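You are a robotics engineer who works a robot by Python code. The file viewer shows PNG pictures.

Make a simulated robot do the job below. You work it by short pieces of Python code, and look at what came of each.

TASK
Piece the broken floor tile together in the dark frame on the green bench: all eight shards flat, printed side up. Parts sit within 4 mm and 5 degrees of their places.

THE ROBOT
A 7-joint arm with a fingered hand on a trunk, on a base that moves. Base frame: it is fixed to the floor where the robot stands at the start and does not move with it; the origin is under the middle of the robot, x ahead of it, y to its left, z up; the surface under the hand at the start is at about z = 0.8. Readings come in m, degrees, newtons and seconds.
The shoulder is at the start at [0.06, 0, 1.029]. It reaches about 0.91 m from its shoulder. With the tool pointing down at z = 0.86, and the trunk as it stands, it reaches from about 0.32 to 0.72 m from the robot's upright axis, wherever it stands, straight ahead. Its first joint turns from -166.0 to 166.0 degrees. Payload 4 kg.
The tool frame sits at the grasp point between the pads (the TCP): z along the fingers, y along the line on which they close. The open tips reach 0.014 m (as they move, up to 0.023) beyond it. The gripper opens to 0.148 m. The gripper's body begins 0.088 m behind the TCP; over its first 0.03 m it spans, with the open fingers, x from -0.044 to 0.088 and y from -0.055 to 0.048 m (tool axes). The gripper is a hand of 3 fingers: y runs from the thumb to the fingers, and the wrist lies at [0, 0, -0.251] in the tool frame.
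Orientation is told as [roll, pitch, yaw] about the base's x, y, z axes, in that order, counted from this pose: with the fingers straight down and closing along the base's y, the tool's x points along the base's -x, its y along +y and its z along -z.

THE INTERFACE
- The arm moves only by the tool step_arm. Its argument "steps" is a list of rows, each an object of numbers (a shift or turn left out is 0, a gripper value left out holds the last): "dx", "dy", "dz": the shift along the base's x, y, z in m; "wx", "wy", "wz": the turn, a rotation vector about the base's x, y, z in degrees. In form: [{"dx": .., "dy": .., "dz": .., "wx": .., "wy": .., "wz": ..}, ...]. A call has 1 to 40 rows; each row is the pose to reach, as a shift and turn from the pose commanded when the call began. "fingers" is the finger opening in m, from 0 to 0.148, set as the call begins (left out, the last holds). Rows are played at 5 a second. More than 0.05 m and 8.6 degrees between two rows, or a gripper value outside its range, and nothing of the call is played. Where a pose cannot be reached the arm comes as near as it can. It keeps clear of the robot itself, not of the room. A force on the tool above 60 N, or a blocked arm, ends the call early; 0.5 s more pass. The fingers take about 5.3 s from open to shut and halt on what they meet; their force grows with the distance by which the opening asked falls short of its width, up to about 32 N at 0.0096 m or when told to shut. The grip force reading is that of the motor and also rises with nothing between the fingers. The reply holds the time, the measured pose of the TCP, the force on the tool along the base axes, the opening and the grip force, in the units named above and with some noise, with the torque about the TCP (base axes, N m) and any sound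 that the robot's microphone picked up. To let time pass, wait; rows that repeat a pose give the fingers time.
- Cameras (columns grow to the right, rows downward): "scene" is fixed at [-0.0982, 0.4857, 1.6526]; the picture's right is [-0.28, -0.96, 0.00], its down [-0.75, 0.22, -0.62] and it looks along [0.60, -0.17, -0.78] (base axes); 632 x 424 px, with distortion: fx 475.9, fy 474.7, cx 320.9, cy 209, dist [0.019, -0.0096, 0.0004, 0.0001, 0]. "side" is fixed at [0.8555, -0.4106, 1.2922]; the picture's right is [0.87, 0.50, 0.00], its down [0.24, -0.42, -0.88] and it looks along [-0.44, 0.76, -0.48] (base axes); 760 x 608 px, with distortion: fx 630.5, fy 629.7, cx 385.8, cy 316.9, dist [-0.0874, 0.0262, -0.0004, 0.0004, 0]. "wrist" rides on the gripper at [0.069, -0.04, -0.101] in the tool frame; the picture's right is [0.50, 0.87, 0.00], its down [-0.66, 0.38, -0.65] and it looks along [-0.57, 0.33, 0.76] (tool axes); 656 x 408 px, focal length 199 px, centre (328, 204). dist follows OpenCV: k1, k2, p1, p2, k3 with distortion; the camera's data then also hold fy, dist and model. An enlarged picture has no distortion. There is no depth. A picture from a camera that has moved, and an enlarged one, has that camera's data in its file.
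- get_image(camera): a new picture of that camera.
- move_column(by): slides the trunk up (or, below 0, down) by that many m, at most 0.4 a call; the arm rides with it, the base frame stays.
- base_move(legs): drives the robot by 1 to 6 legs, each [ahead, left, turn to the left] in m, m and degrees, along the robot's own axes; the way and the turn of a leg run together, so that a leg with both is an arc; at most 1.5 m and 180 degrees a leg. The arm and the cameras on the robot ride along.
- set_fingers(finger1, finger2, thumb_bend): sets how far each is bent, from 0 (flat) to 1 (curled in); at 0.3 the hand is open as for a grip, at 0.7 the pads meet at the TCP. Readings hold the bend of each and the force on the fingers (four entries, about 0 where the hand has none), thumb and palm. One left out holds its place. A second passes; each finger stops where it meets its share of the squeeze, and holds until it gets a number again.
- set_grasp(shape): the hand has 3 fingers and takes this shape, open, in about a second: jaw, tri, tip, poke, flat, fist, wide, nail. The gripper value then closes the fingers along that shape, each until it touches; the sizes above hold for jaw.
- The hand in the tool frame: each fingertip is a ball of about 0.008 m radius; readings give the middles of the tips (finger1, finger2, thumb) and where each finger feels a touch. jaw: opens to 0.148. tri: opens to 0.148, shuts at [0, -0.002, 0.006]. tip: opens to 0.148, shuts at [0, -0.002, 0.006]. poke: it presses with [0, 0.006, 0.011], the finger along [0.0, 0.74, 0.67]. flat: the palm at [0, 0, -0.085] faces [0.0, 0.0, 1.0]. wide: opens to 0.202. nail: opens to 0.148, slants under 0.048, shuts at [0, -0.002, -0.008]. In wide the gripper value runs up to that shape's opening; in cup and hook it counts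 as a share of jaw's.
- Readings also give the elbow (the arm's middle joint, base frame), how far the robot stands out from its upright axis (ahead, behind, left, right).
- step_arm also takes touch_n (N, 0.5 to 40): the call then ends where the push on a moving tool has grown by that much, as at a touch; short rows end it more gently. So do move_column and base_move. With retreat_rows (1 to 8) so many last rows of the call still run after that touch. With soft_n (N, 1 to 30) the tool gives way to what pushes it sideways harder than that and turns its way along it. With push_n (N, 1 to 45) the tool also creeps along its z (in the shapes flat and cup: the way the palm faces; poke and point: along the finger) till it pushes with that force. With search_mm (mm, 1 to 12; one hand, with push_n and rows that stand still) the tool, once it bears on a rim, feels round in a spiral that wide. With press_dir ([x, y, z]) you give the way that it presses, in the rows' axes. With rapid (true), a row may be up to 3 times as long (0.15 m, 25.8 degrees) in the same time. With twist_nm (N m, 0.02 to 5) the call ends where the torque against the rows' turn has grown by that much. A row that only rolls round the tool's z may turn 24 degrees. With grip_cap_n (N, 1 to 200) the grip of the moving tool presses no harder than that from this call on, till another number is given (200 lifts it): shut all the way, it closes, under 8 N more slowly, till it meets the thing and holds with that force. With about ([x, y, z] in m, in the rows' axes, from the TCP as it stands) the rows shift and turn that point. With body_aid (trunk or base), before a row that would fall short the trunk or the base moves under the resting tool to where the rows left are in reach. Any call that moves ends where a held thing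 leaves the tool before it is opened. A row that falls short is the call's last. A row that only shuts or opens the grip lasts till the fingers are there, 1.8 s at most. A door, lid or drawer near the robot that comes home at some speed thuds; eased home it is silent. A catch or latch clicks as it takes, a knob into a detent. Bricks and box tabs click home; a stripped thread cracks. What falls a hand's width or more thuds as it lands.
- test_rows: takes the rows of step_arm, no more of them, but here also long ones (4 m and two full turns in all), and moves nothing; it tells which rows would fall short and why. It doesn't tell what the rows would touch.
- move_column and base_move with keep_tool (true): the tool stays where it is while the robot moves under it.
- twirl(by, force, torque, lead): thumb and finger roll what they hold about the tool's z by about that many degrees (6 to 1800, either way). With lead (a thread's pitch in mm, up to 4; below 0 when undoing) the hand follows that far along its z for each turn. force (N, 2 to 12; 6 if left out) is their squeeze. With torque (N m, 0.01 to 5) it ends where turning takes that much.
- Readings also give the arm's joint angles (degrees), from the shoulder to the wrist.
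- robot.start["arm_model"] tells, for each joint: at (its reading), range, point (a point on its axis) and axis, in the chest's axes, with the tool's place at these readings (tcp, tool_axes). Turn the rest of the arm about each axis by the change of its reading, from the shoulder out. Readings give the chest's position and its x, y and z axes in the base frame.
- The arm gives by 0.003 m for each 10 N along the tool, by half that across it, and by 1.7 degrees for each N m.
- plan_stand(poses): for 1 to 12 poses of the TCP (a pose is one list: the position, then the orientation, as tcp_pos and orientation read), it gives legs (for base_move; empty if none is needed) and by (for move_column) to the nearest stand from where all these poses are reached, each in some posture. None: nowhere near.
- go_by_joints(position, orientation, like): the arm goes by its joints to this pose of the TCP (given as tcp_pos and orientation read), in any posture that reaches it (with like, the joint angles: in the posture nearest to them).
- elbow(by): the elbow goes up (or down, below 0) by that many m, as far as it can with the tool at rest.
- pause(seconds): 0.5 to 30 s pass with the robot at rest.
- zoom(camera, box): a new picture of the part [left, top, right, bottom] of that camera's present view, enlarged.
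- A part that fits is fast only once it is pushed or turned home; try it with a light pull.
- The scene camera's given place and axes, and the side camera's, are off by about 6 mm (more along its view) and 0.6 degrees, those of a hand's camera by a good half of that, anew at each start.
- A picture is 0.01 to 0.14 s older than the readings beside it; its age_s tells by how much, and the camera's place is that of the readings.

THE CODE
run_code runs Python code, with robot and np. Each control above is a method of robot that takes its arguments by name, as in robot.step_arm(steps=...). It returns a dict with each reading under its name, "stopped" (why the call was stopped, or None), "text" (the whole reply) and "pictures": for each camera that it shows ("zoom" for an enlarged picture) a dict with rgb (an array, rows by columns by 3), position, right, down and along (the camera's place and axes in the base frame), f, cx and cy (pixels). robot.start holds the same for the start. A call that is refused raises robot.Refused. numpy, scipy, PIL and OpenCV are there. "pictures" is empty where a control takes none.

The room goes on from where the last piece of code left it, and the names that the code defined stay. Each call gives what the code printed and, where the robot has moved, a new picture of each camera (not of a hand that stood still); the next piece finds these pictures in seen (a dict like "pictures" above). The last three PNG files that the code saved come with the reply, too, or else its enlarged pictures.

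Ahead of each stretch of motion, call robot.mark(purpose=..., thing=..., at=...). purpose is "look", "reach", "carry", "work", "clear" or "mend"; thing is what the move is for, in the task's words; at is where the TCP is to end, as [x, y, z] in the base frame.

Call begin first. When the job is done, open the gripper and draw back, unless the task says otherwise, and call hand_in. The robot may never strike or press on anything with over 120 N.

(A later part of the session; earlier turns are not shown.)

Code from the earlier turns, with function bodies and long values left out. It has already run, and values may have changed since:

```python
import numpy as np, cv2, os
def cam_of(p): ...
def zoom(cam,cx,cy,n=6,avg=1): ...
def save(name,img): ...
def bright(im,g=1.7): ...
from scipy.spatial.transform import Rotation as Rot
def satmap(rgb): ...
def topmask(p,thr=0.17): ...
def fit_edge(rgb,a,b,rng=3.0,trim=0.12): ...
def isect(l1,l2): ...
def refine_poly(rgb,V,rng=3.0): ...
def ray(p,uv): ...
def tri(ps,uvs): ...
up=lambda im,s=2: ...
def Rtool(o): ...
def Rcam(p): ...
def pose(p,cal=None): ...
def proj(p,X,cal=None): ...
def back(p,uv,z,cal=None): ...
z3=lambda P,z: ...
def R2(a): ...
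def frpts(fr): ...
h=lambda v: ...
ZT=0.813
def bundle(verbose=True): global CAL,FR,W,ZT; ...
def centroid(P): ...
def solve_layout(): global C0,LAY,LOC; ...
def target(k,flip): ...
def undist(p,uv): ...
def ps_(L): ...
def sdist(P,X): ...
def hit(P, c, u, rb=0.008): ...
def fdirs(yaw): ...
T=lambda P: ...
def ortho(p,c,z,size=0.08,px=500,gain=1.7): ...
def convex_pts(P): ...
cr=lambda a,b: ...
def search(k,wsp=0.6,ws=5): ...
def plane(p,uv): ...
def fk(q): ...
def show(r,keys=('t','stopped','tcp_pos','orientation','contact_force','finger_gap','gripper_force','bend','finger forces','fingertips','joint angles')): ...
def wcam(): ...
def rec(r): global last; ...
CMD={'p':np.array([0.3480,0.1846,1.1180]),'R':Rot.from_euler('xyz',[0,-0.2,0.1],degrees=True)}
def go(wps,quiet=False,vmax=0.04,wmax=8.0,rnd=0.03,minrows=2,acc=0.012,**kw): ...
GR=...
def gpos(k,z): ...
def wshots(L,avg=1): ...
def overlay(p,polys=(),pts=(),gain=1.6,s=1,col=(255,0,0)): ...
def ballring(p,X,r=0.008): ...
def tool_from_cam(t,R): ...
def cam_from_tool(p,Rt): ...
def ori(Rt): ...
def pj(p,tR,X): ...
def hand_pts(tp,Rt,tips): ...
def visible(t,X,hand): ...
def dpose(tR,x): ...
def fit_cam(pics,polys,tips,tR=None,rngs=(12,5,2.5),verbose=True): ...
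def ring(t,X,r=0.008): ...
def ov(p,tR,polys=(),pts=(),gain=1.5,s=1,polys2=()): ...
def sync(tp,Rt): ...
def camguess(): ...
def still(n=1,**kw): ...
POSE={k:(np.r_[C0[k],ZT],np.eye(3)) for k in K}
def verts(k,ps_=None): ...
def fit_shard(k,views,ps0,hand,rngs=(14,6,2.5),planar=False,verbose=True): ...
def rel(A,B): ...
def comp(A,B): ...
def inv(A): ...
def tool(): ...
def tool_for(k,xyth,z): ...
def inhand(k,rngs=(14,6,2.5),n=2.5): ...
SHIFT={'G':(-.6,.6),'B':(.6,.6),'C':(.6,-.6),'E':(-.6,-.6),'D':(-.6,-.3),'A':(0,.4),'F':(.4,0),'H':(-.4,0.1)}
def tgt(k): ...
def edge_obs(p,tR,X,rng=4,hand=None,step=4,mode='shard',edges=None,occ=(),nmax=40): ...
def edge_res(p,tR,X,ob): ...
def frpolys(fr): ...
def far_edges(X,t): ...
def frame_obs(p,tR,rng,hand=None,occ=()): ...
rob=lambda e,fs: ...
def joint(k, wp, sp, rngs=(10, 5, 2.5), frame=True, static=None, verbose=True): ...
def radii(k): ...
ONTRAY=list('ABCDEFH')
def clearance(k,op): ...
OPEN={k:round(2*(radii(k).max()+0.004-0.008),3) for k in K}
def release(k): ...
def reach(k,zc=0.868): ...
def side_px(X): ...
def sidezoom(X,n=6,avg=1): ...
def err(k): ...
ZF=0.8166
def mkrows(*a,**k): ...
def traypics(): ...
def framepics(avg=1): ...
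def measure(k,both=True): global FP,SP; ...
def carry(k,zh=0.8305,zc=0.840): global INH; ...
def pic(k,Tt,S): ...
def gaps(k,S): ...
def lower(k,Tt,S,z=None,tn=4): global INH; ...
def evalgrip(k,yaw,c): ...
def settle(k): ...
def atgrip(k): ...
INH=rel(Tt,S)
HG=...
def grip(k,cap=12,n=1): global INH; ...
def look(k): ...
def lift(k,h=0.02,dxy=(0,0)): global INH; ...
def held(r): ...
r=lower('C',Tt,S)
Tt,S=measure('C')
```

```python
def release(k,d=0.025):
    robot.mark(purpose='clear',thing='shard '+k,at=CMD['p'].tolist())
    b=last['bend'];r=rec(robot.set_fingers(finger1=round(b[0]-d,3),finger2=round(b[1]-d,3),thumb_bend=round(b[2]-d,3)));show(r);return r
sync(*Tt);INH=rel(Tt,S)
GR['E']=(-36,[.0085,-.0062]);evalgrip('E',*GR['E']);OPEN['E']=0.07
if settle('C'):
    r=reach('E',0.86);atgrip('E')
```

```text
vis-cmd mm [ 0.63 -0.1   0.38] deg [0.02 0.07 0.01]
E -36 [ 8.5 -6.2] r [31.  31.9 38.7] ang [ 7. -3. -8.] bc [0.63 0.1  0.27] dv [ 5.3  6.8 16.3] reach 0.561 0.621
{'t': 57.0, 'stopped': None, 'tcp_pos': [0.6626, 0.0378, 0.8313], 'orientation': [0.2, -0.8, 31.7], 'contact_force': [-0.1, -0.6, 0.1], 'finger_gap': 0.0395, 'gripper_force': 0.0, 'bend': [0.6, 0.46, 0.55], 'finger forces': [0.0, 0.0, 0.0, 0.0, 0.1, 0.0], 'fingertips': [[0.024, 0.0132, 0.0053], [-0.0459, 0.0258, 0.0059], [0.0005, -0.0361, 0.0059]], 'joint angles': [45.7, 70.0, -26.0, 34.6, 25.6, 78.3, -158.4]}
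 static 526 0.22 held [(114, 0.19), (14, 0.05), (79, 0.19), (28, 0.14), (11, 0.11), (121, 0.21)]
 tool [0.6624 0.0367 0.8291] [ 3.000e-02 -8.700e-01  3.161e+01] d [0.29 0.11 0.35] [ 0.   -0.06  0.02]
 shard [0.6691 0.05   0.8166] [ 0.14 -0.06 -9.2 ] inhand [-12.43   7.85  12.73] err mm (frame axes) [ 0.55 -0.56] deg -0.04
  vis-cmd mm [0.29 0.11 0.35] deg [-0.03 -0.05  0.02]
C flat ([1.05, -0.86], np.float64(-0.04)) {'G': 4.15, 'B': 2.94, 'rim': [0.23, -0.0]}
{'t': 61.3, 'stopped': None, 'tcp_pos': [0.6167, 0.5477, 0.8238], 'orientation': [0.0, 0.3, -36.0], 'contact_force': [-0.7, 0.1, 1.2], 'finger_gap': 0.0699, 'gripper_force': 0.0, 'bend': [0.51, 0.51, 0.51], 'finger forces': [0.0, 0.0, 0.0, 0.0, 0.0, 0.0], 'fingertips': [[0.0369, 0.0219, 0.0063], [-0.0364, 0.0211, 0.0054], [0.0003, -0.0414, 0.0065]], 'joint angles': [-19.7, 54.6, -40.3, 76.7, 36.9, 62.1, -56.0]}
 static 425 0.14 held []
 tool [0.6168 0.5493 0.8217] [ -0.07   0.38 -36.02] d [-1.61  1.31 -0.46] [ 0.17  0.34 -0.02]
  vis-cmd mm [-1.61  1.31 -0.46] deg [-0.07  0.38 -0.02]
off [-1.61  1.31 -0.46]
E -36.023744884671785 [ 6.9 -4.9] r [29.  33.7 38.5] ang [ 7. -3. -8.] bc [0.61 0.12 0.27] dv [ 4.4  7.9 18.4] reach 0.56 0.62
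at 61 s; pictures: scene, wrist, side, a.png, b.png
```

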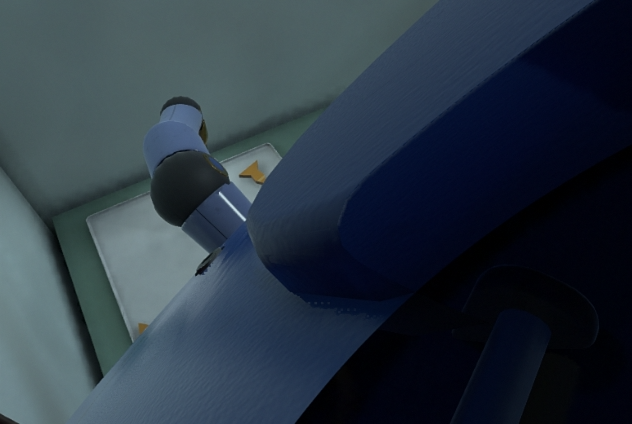

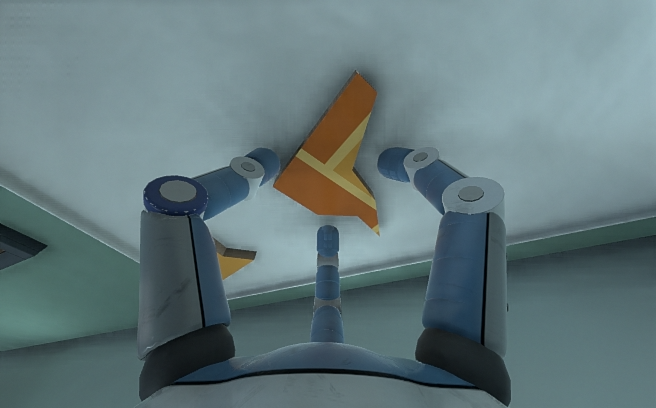

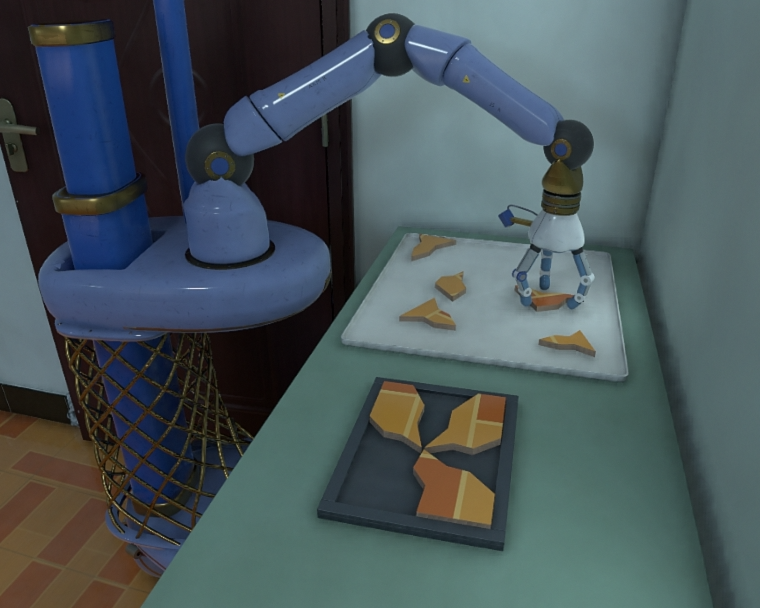

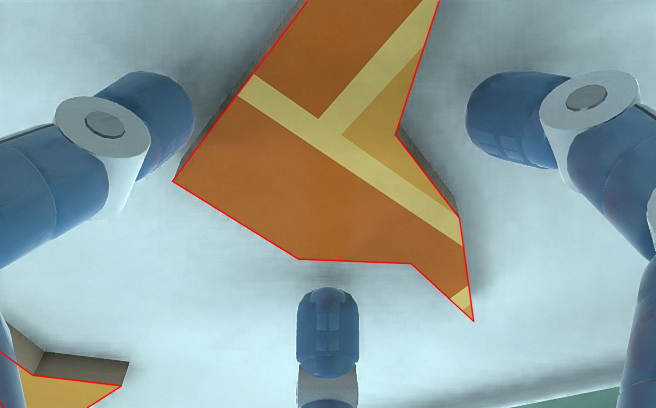

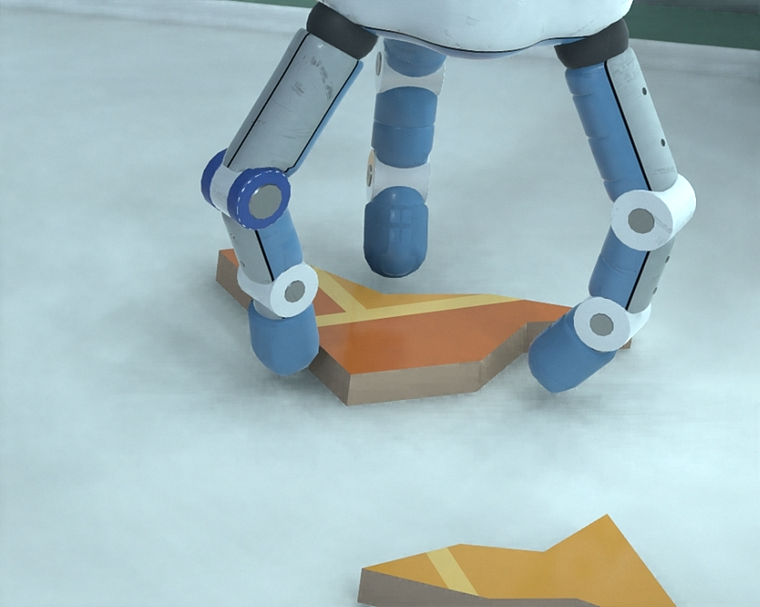

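```python
SHIFT['E']=(-.1,-.25)
def tpose(k): t=tgt(k);return np.r_[t[:2],ZF],Rot.from_euler('z',t[2]).as_matrix()
print(gaps('E',tpose('E')))
r=grip('E',n=3)
if held(r): r=lift('E')
if held(r):
    r=carry('E',0.830)
    Tt,S=measure('E');pic('E',Tt,S);print(gaps('E',S))
else: look('E')
```

```text
{'G': 2.89, 'B': 3.67, 'C': 1.24, 'rim': [1.23, 0.65]}
{'t': 63.6, 'stopped': None, 'tcp_pos': [0.6162, 0.5473, 0.8261], 'orientation': [0.2, 0.1, -36.1], 'contact_force': [1.1, 0.5, 5.2], 'finger_gap': 0.0414, 'gripper_force': 11.1, 'bend': [0.6, 0.6, 0.59], 'finger forces': [6.6, 8.1, 0.1, 0.0, 6.8, 0.0], 'fingertips': [[0.0228, 0.0125, 0.0044], [-0.0224, 0.0132, 0.0049], [0.0005, -0.0248, 0.0049]], 'joint angles': [-19.8, 54.4, -40.5, 76.7, 36.8, 62.1, -55.9]}
[[0.0216, 0.014, 0.0131], [-0.0209, 0.0144, 0.013], [-0.0028, -0.0266, 0.0131]] [0.22, 0.06, 1.84]
  E n 117 q75 0.13 pos [0.6109 0.5587 0.8101] rpy [-0.16  0.09  2.32]
  in hand [10.21  4.11 11.61]
{'t': 64.9, 'stopped': None, 'tcp_pos': [0.6184, 0.5465, 0.844], 'orientation': [0.0, 0.1, -36.0], 'contact_force': [0.2, -0.5, -0.7], 'finger_gap': 0.0405, 'gripper_force': 12.1, 'bend': [0.6, 0.6, 0.59], 'finger forces': [8.4, 8.7, 0.0, 0.0, 7.5, 0.0], 'fingertips': [[0.0235, 0.0126, 0.005], [-0.0224, 0.0132, 0.0049], [-0.0002, -0.0257, 0.0048]], 'joint angles': [-19.8, 52.8, -40.9, 76.1, 35.7, 64.0, -55.4]}
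[[0.0209, 0.0146, 0.0139], [-0.0207, 0.0131, 0.0132], [-0.0044, -0.0273, 0.0137]]
  E n 117 q75 0.14 pos [0.6103 0.5584 0.8297] rpy [ 0.14 -0.12  3.36]
  in hand [10.57  3.56 12.08]
{'t': 70.1, 'stopped': None, 'tcp_pos': [0.6228, 0.0229, 0.8457], 'orientation': [-0.2, 0.4, 21.6], 'contact_force': [0.3, 0.0, -0.6], 'finger_gap': 0.0405, 'gripper_force': 11.6, 'bend': [0.6, 0.6, 0.59], 'finger forces': [8.6, 9.5, 0.0, 0.1, 7.9, 0.0], 'fingertips': [[0.0235, 0.0126, 0.005], [-0.0224, 0.0132, 0.0049], [-0.0002, -0.0257, 0.0048]], 'joint angles': [43.7, 62.0, -29.2, 50.3, 26.3, 72.8, -154.4]}
[[0.0201, 0.0152, 0.0146], [-0.0218, 0.0127, 0.0135], [-0.0043, -0.0265, 0.0139]]
  E n 65 q75 0.18 pos [0.611  0.022  0.8305] rpy [-0.29 -0.36 61.08]
  in hand [10.74  3.42 11.56]
 static 770 0.21 held [(62, 0.21), (25, 0.27), (71, 0.13), (20, 0.25)]
 tool [0.6235 0.0223 0.8419] [-0.31  0.29 21.51] d [ 1.22 -0.6  -0.17] [-0.02 -0.11 -0.2 ]
 shard [0.6123 0.0214 0.8308] [-4.300e-01 -3.000e-02  6.097e+01] inhand [10.7   3.33 11.12] err mm (frame axes) [ 0.92 -1.13] deg -0.14
 static 771 0.22 held [(63, 0.28), (25, 0.26), (71, 0.24), (21, 0.25), (122, 0.2)]
 tool [0.6235 0.0223 0.8418] [-0.31  0.27 21.5 ] d [ 1.19 -0.6  -0.18] [-0.02 -0.12 -0.21]
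 shard [0.6122 0.0214 0.8304] [-0.21 -0.13 60.87] inhand [10.77  3.35 11.43] err mm (frame axes) [ 0.82 -1.11] deg -0.23
{'G': 4.42, 'B': 4.35, 'C': 0.54, 'rim': [1.95, -0.59]}
at 70 s; pictures: scene, wrist, side, a.png, b.png
```

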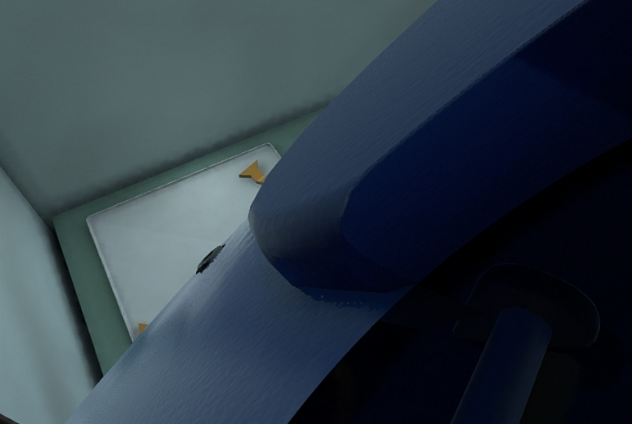

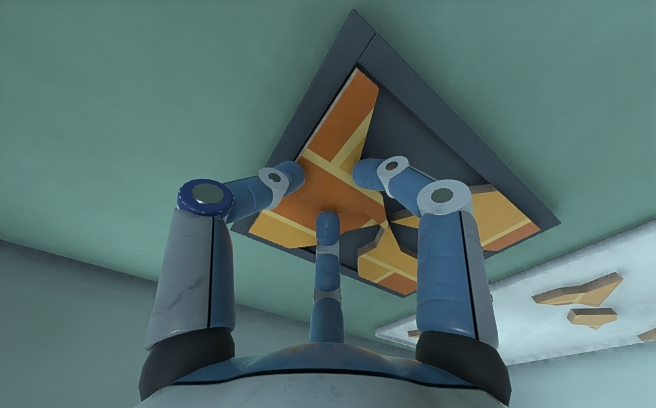

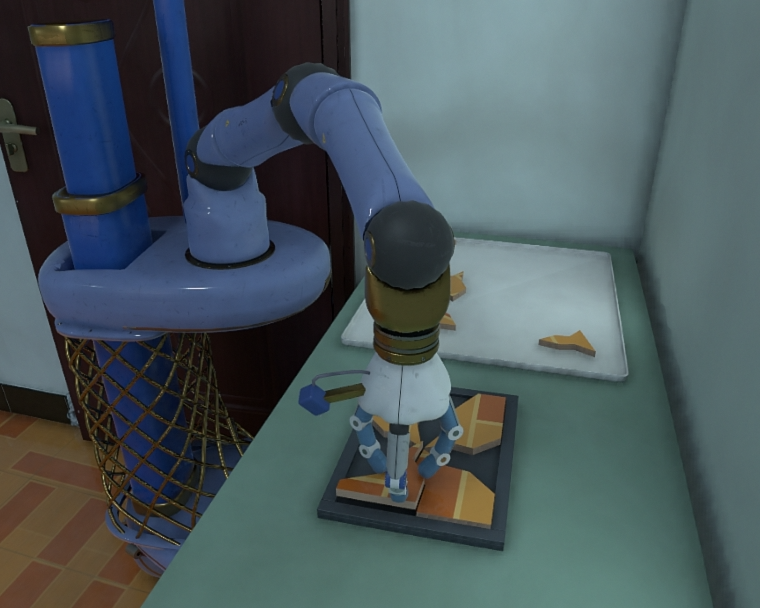

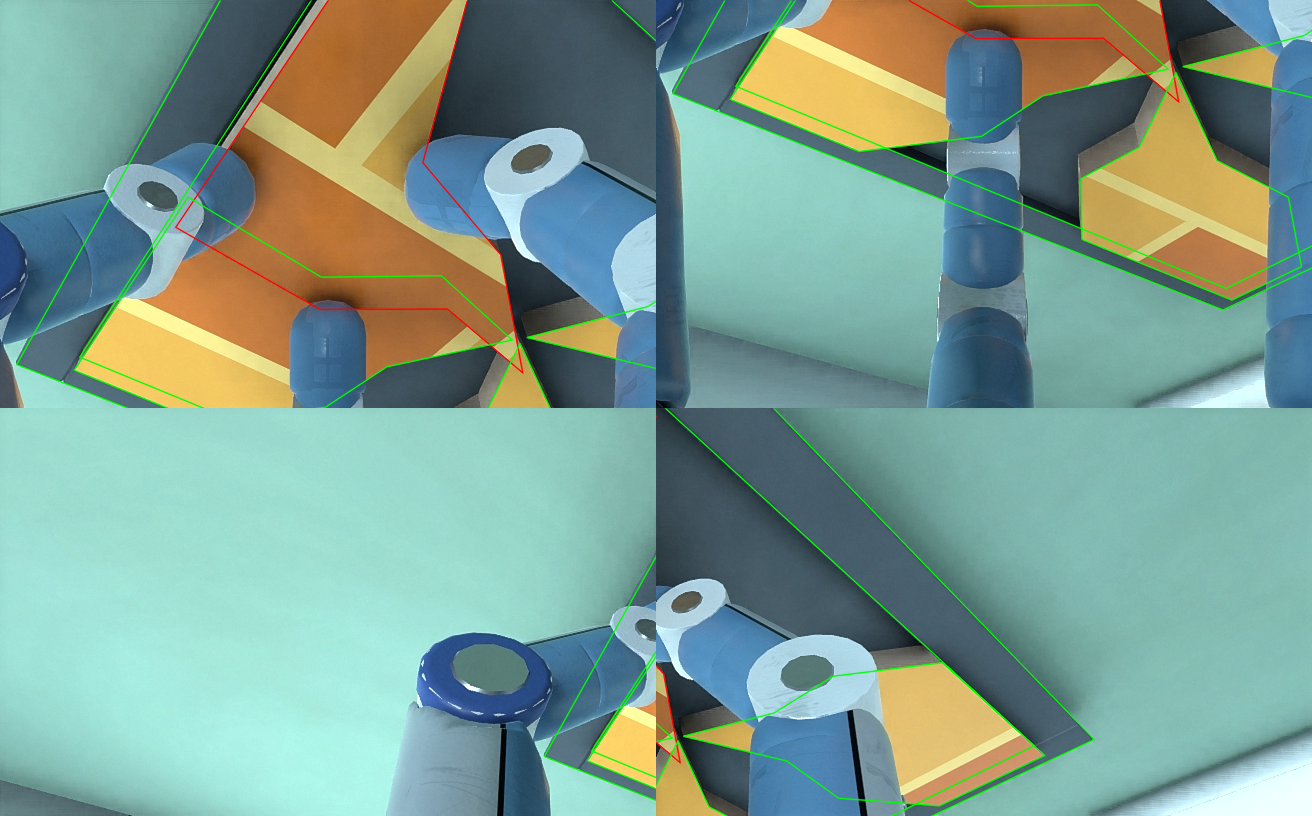

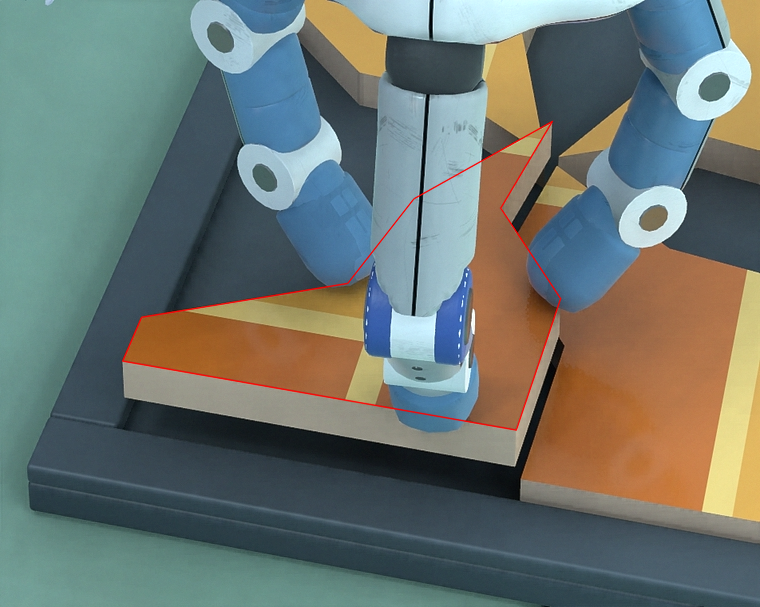

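```python
def lower2(k,Tt,S,tn=3,extra=0.0):
    ih=rel(Tt,S)[0][2];nz=max(t[2] for t in last['fingertips'])+0.009
    return lower(k,Tt,S,z=ZF+nz-ih+extra,tn=tn)
SHIFT['E']=(-.1,-.1)
r=lower2('E',Tt,S);print(r.get('touch'))
Tt,S=measure('E');pic('E',Tt,S);print(gaps('E',S))
```

```text
vis-cmd mm [ 1.19 -0.6  -0.18] deg [-0.06 -0.11 -0.21]
{'t': 71.4, 'stopped': None, 'tcp_pos': [0.6213, 0.0223, 0.8336], 'orientation': [-0.1, 0.6, 22.0], 'contact_force': [0.1, 0.3, -1.5], 'finger_gap': 0.0405, 'gripper_force': 11.7, 'bend': [0.6, 0.6, 0.59], 'finger forces': [8.7, 9.5, 0.0, 0.0, 7.9, 0.0], 'fingertips': [[0.0235, 0.0126, 0.005], [-0.0224, 0.0132, 0.0049], [-0.0002, -0.0257, 0.0048]], 'joint angles': [43.8, 62.8, -28.9, 50.8, 26.3, 71.8, -154.8]}
[[0.0215, 0.0151, 0.0134], [-0.0219, 0.0125, 0.014], [-0.0045, -0.0272, 0.0135]]
 static 788 0.22 held [(82, 0.15), (44, 0.16), (71, 0.14), (30, 0.16)]
 tool [0.6225 0.0223 0.8311] [-0.13  0.52 21.81] d [ 0.16 -0.99  0.54] [0.08 0.05 0.07]
 shard [0.6113 0.0214 0.8198] [ 0.08  0.21 61.25] inhand [10.7   3.35 11.34] err mm (frame axes) [-0.07 -0.98] deg 0.15
 static 793 0.23 held [(83, 0.22), (44, 0.12), (72, 0.22), (30, 0.14), (123, 0.18)]
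 tool [0.6225 0.0223 0.8311] [-0.13  0.51 21.8 ] d [ 0.15 -1.    0.54] [0.08 0.04 0.07]
 shard [0.6112 0.0213 0.8196] [ 7.000e-02 -1.000e-02  6.116e+01] inhand [10.8   3.35 11.5 ] err mm (frame axes) [-0.18 -0.99] deg 0.05
{'G': 3.62, 'B': 4.5, 'C': 1.77, 'rim': [1.06, -0.2]}
at 71 s; pictures: scene, wrist, side, a.png, b.png
```

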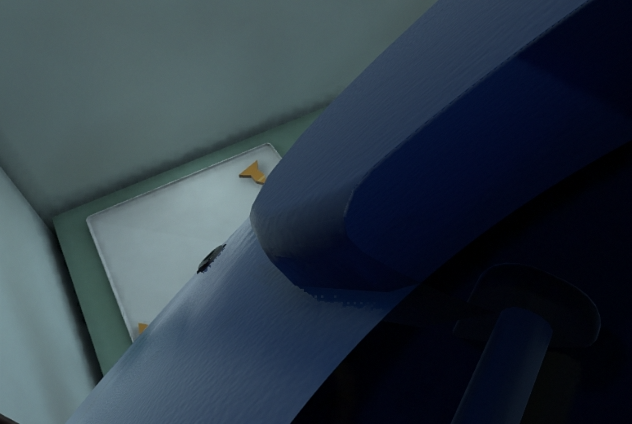

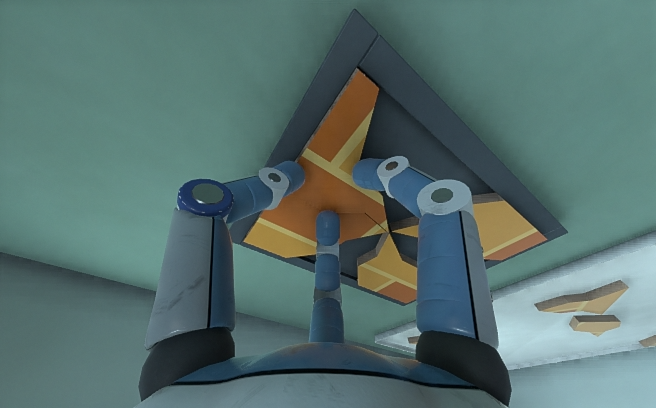

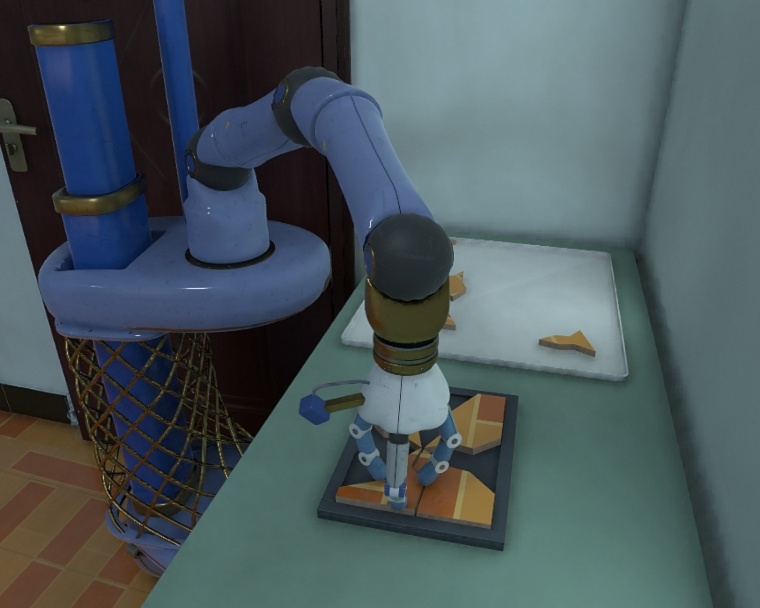

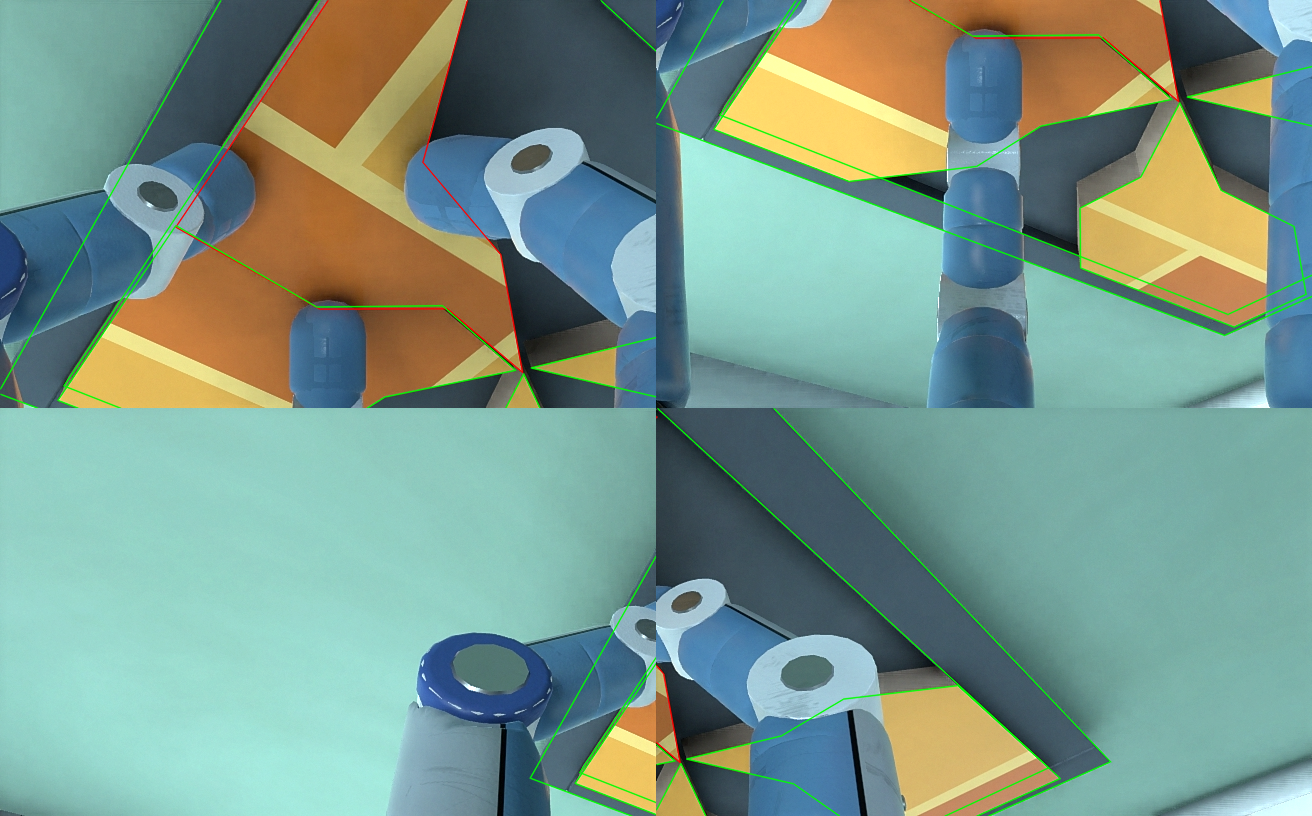

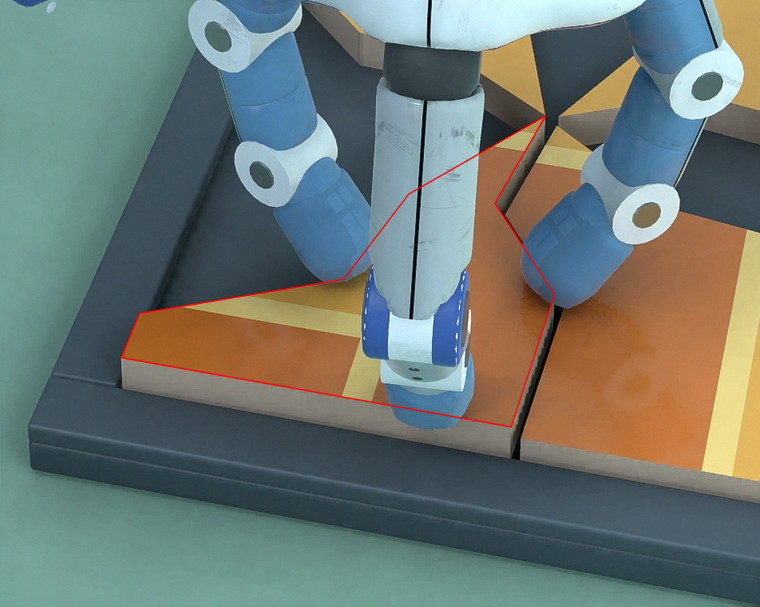

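```python
sync(*Tt);INH=rel(Tt,S)
for yw,c_ in ((-12,[-.0025,.0025]),(-30,[-.0025,-.0095]),(-30,[0,-.0105]),(-28,[0.002,-.011])): evalgrip('D',yw,c_)
ok=settle('E');pic('E',tool(),POSE['E'])
```

```text
vis-cmd mm [ 0.15 -1.    0.54] deg [0.09 0.01 0.07]
D -12 [-2.5  2.5] r [36.9 30.6 37. ] ang [ -9.  23. -22.] bc [0.22 0.43 0.35] dv [ 6.5 15.1 23.6] reach 0.396 0.572
D -30 [-2.5 -9.5] r [46.3 38.7 24.3] ang [ 9. -8. -4.] bc [0.38 0.38 0.23] dv [ 9.4  6.5 20.5] reach 0.391 0.571
D -30 [  0.  -10.5] r [48.7 36.  24.9] ang [ 9. -8. -4.] bc [0.4  0.36 0.24] dv [ 9.7  7.5 23.2] reach 0.393 0.573
D -28 [  2. -11.] r [50.1 34.2 25.7] ang [  7. -10.  -6.] bc [0.41 0.35 0.25] dv [ 9.7  7.1 25.8] reach 0.395 0.575
{'t': 72.5, 'stopped': None, 'tcp_pos': [0.6214, 0.0226, 0.8338], 'orientation': [-0.1, 0.6, 22.0], 'contact_force': [-0.2, -0.1, 0.8], 'finger_gap': 0.042, 'gripper_force': 0.0, 'bend': [0.57, 0.57, 0.56], 'finger forces': [0.1, 0.1, 0.0, 0.1, 0.1, 0.1], 'fingertips': [[0.0277, 0.0164, 0.006], [-0.0274, 0.0161, 0.0051], [0.0001, -0.0345, 0.0061]], 'joint angles': [43.7, 62.7, -28.9, 50.8, 26.3, 71.8, -154.7]}
 static 957 0.24 held [(137, 0.17), (68, 0.14), (76, 0.21), (25, 0.19), (136, 0.17)]
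 tool [0.6226 0.0227 0.8312] [-0.15  0.5  21.79] d [0.12 0.44 0.19] [-0.01 -0.01 -0.02]
 shard [0.6117 0.0215 0.8166] [-0.   -0.1  60.69] inhand [10.48  2.96 14.76] err mm (frame axes) [ 0.39 -0.98] deg -0.42
  vis-cmd mm [0.12 0.44 0.19] deg [-0.01 -0.01 -0.02]
E flat ([0.29, -1.08], np.float64(-0.42)) {'G': 4.13, 'B': 4.19, 'C': 0.89, 'rim': [1.43, -0.4]}
at 72 s; pictures: scene, wrist, side, a.png, b.png
```

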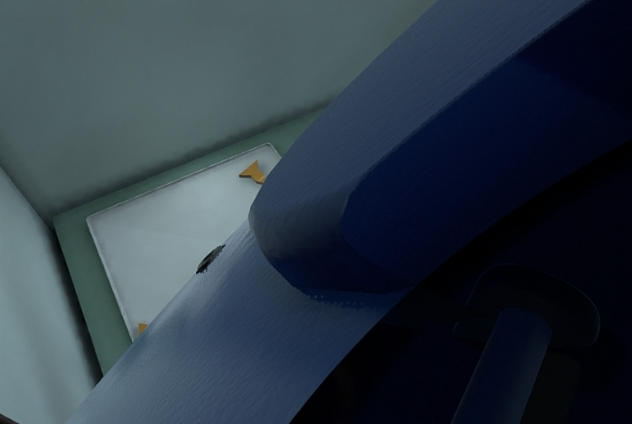

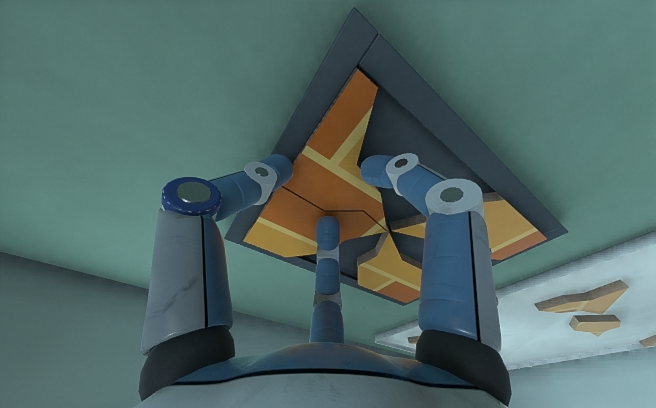

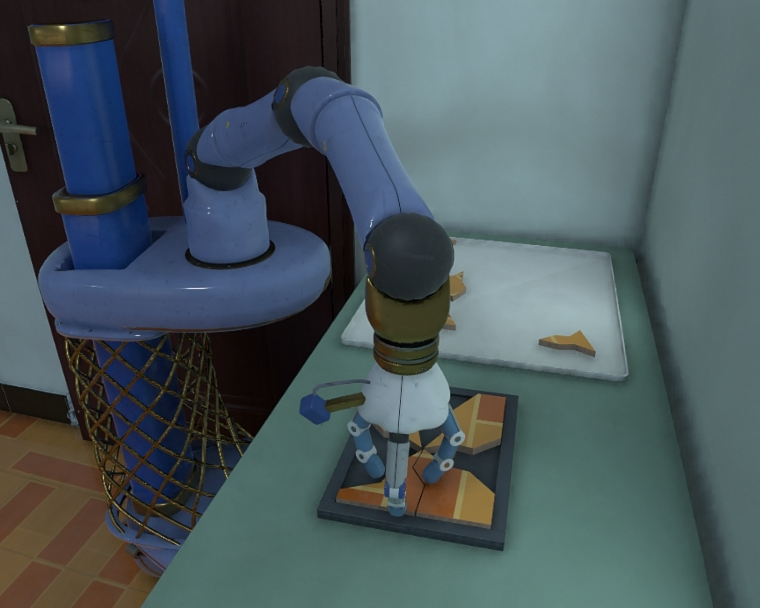

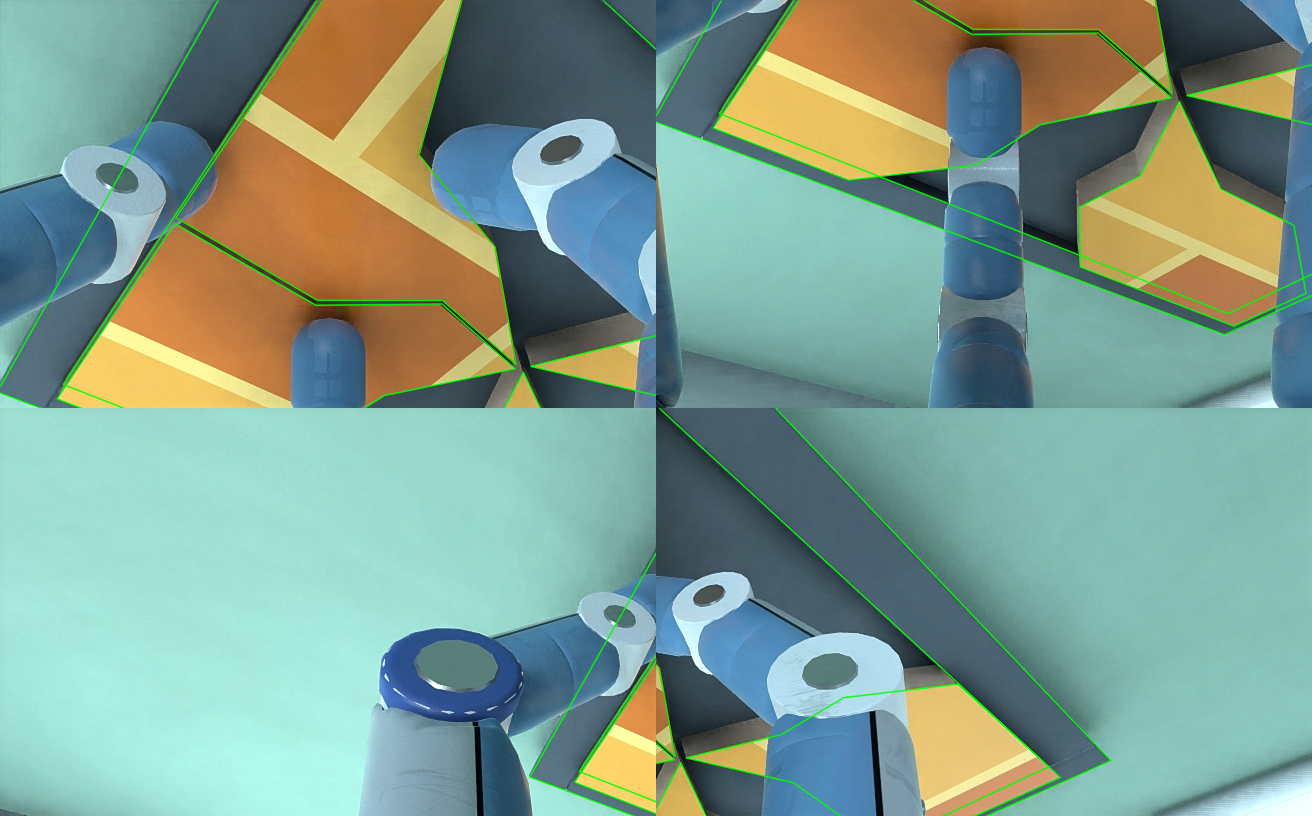

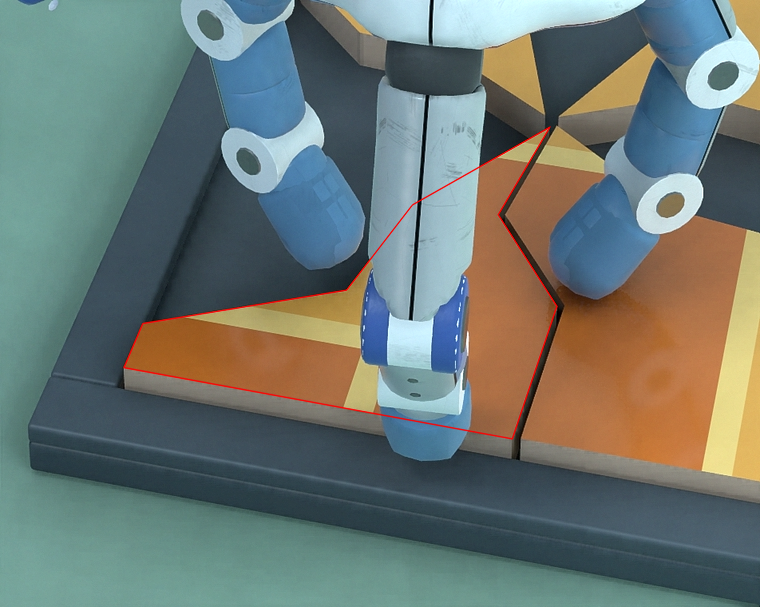

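```python
GR['D']=(-30,[0,-.0105]);OPEN['D']=0.088;SHIFT['D']=(-.3,-.5);print(clearance('D',OPEN['D']),gaps('D',tpose('D')))
r=reach('D',0.86);atgrip('D')
off=CMD['p']-gpos('D',ZT+HG)
if np.linalg.norm(off[:2])<0.0025 and abs(off[2])<0.001:
    r=grip('D',n=5)
    if held(r): r=lift('D')
    if held(r):
        r=carry('D',0.830)
        Tt,S=measure('D');pic('D',Tt,S);print(gaps('D',S))
    else: look('D')
```

```text
{'D': [11.3, 23.8, 35.0], 'F': [102.2, 77.0, 25.3]} {'G': 2.38, 'B': 3.47, 'C': 2.57, 'E': 1.15, 'rim': [0.94, 14.65]}
{'t': 76.7, 'stopped': None, 'tcp_pos': [0.4516, 0.5093, 0.8231], 'orientation': [0.3, -0.2, -29.7], 'contact_force': [-0.8, -1.1, -0.7], 'finger_gap': 0.0869, 'gripper_force': 0.2, 'bend': [0.46, 0.46, 0.46], 'finger forces': [0.0, 0.0, 0.1, 0.0, 0.1, 0.0], 'fingertips': [[0.0451, 0.0268, 0.0052], [-0.0451, 0.0265, 0.0064], [0.0001, -0.0519, 0.0064]], 'joint angles': [-34.4, 31.5, -41.7, 120.0, 33.0, 39.8, -65.4]}
 static 534 0.11 held []
 tool [0.4511 0.5109 0.8212] [  0.32  -0.23 -29.86] d [-1.6   0.61 -0.92] [ 0.16 -0.36  0.14]
  vis-cmd mm [-1.6   0.61 -0.92] deg [ 0.32 -0.23  0.14]
off [-1.6   0.61 -0.92]
D -29.8586636555487 [-1.6 -9.9] r [47.2 37.7 24.5] ang [ 9. -8. -5.] bc [0.39 0.38 0.23] dv [ 9.9  6.8 21.6] reach 0.392 0.572
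{'t': 80.0, 'stopped': None, 'tcp_pos': [0.4517, 0.5107, 0.8253], 'orientation': [0.7, -0.3, -29.8], 'contact_force': [0.5, 0.9, 6.1], 'finger_gap': 0.0427, 'gripper_force': 12.5, 'bend': [0.56, 0.56, 0.62], 'finger forces': [9.4, 8.8, 0.0, 0.0, 6.1, 0.0], 'fingertips': [[0.0299, 0.0161, 0.0044], [-0.0291, 0.0156, 0.0056], [-0.0005, -0.0192, 0.0044]], 'joint angles': [-34.5, 31.1, -41.9, 120.0, 32.8, 39.9, -65.4]}
[[0.0279, 0.018, 0.0128], [-0.028, 0.0169, 0.0132], [-0.0034, -0.0198, 0.0128]] [0.08, 0.48, 2.03]
  D n 80 q75 0.14 pos [0.4559 0.5153 0.8102] rpy [-0.24  0.6   0.83]
  in hand [-1.92  6.13 11.02]
{'t': 81.4, 'stopped': None, 'tcp_pos': [0.4519, 0.5094, 0.8439], 'orientation': [0.4, -0.3, -29.7], 'contact_force': [-0.3, -0.5, -0.8], 'finger_gap': 0.0426, 'gripper_force': 12.0, 'bend': [0.56, 0.56, 0.62], 'finger forces': [9.6, 9.1, 0.1, 0.0, 7.3, 0.0], 'fingertips': [[0.0299, 0.0161, 0.0044], [-0.0291, 0.0156, 0.0056], [-0.0005, -0.0192, 0.0044]], 'joint angles': [-36.1, 29.0, -43.8, 119.4, 30.0, 42.3, -63.1]}
[[0.0269, 0.0177, 0.0144], [-0.0275, 0.0164, 0.014], [-0.0041, -0.0216, 0.013]]
  D n 80 q75 0.16 pos [0.4558 0.5148 0.83  ] rpy [-0.69  0.52  0.59]
  in hand [-2.03  5.68 11.28]
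{'t': 86.4, 'stopped': None, 'tcp_pos': [0.5708, 0.0438, 0.8437], 'orientation': [0.8, -0.1, -69.3], 'contact_force': [-0.1, -0.3, -1.5], 'finger_gap': 0.0426, 'gripper_force': 11.8, 'bend': [0.56, 0.56, 0.62], 'finger forces': [9.3, 8.8, 0.0, 0.0, 7.0, 0.0], 'fingertips': [[0.0299, 0.0161, 0.0044], [-0.0291, 0.0156, 0.0056], [-0.0001, -0.0201, 0.0037]], 'joint angles': [31.3, 56.1, -46.6, 74.1, 42.0, 66.5, -78.1]}
[[0.027, 0.0183, 0.014], [-0.0277, 0.0172, 0.0137], [-0.005, -0.0218, 0.0126]]
  D n 35 q75 0.11 pos [0.5753 0.0446 0.8331] rpy [ -0.73  -1.36 -39.14]
  in hand [-0.94  5.    8.17]
 static 844 0.25 held [(28, 0.15), (3, 0.85), (20, 0.08), (3, 0.85)]
 tool [0.571  0.0447 0.8407] [  1.02  -0.08 -69.38] d [ 0.95  0.96 -0.49] [ 0.18  0.24 -0.17]
 shard [0.5762 0.0451 0.8326] [ -2.3   -2.27 -40.12] inhand [-1.4   4.82  8.17] err mm (frame axes) [0.18 1.25] deg -1.38
 static 840 0.25 held [(28, 0.16), (3, 0.85), (20, 0.1), (2, 0.71), (1, 0.07)]
 tool [0.571  0.0447 0.8407] [  1.02  -0.08 -69.38] d [ 0.95  0.96 -0.49] [ 0.18  0.24 -0.17]
 shard [0.5751 0.0465 0.8347] [ -2.04   0.14 -39.97] inhand [0.25 4.28 6.04] err mm (frame axes) [-0.51  2.86] deg -1.23
{'G': 0.71, 'B': 2.19, 'C': 3.15, 'E': 2.74, 'rim': [-0.33, 18.07]}
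at 86 s; pictures: scene, wrist, side, a.png, b.png
```

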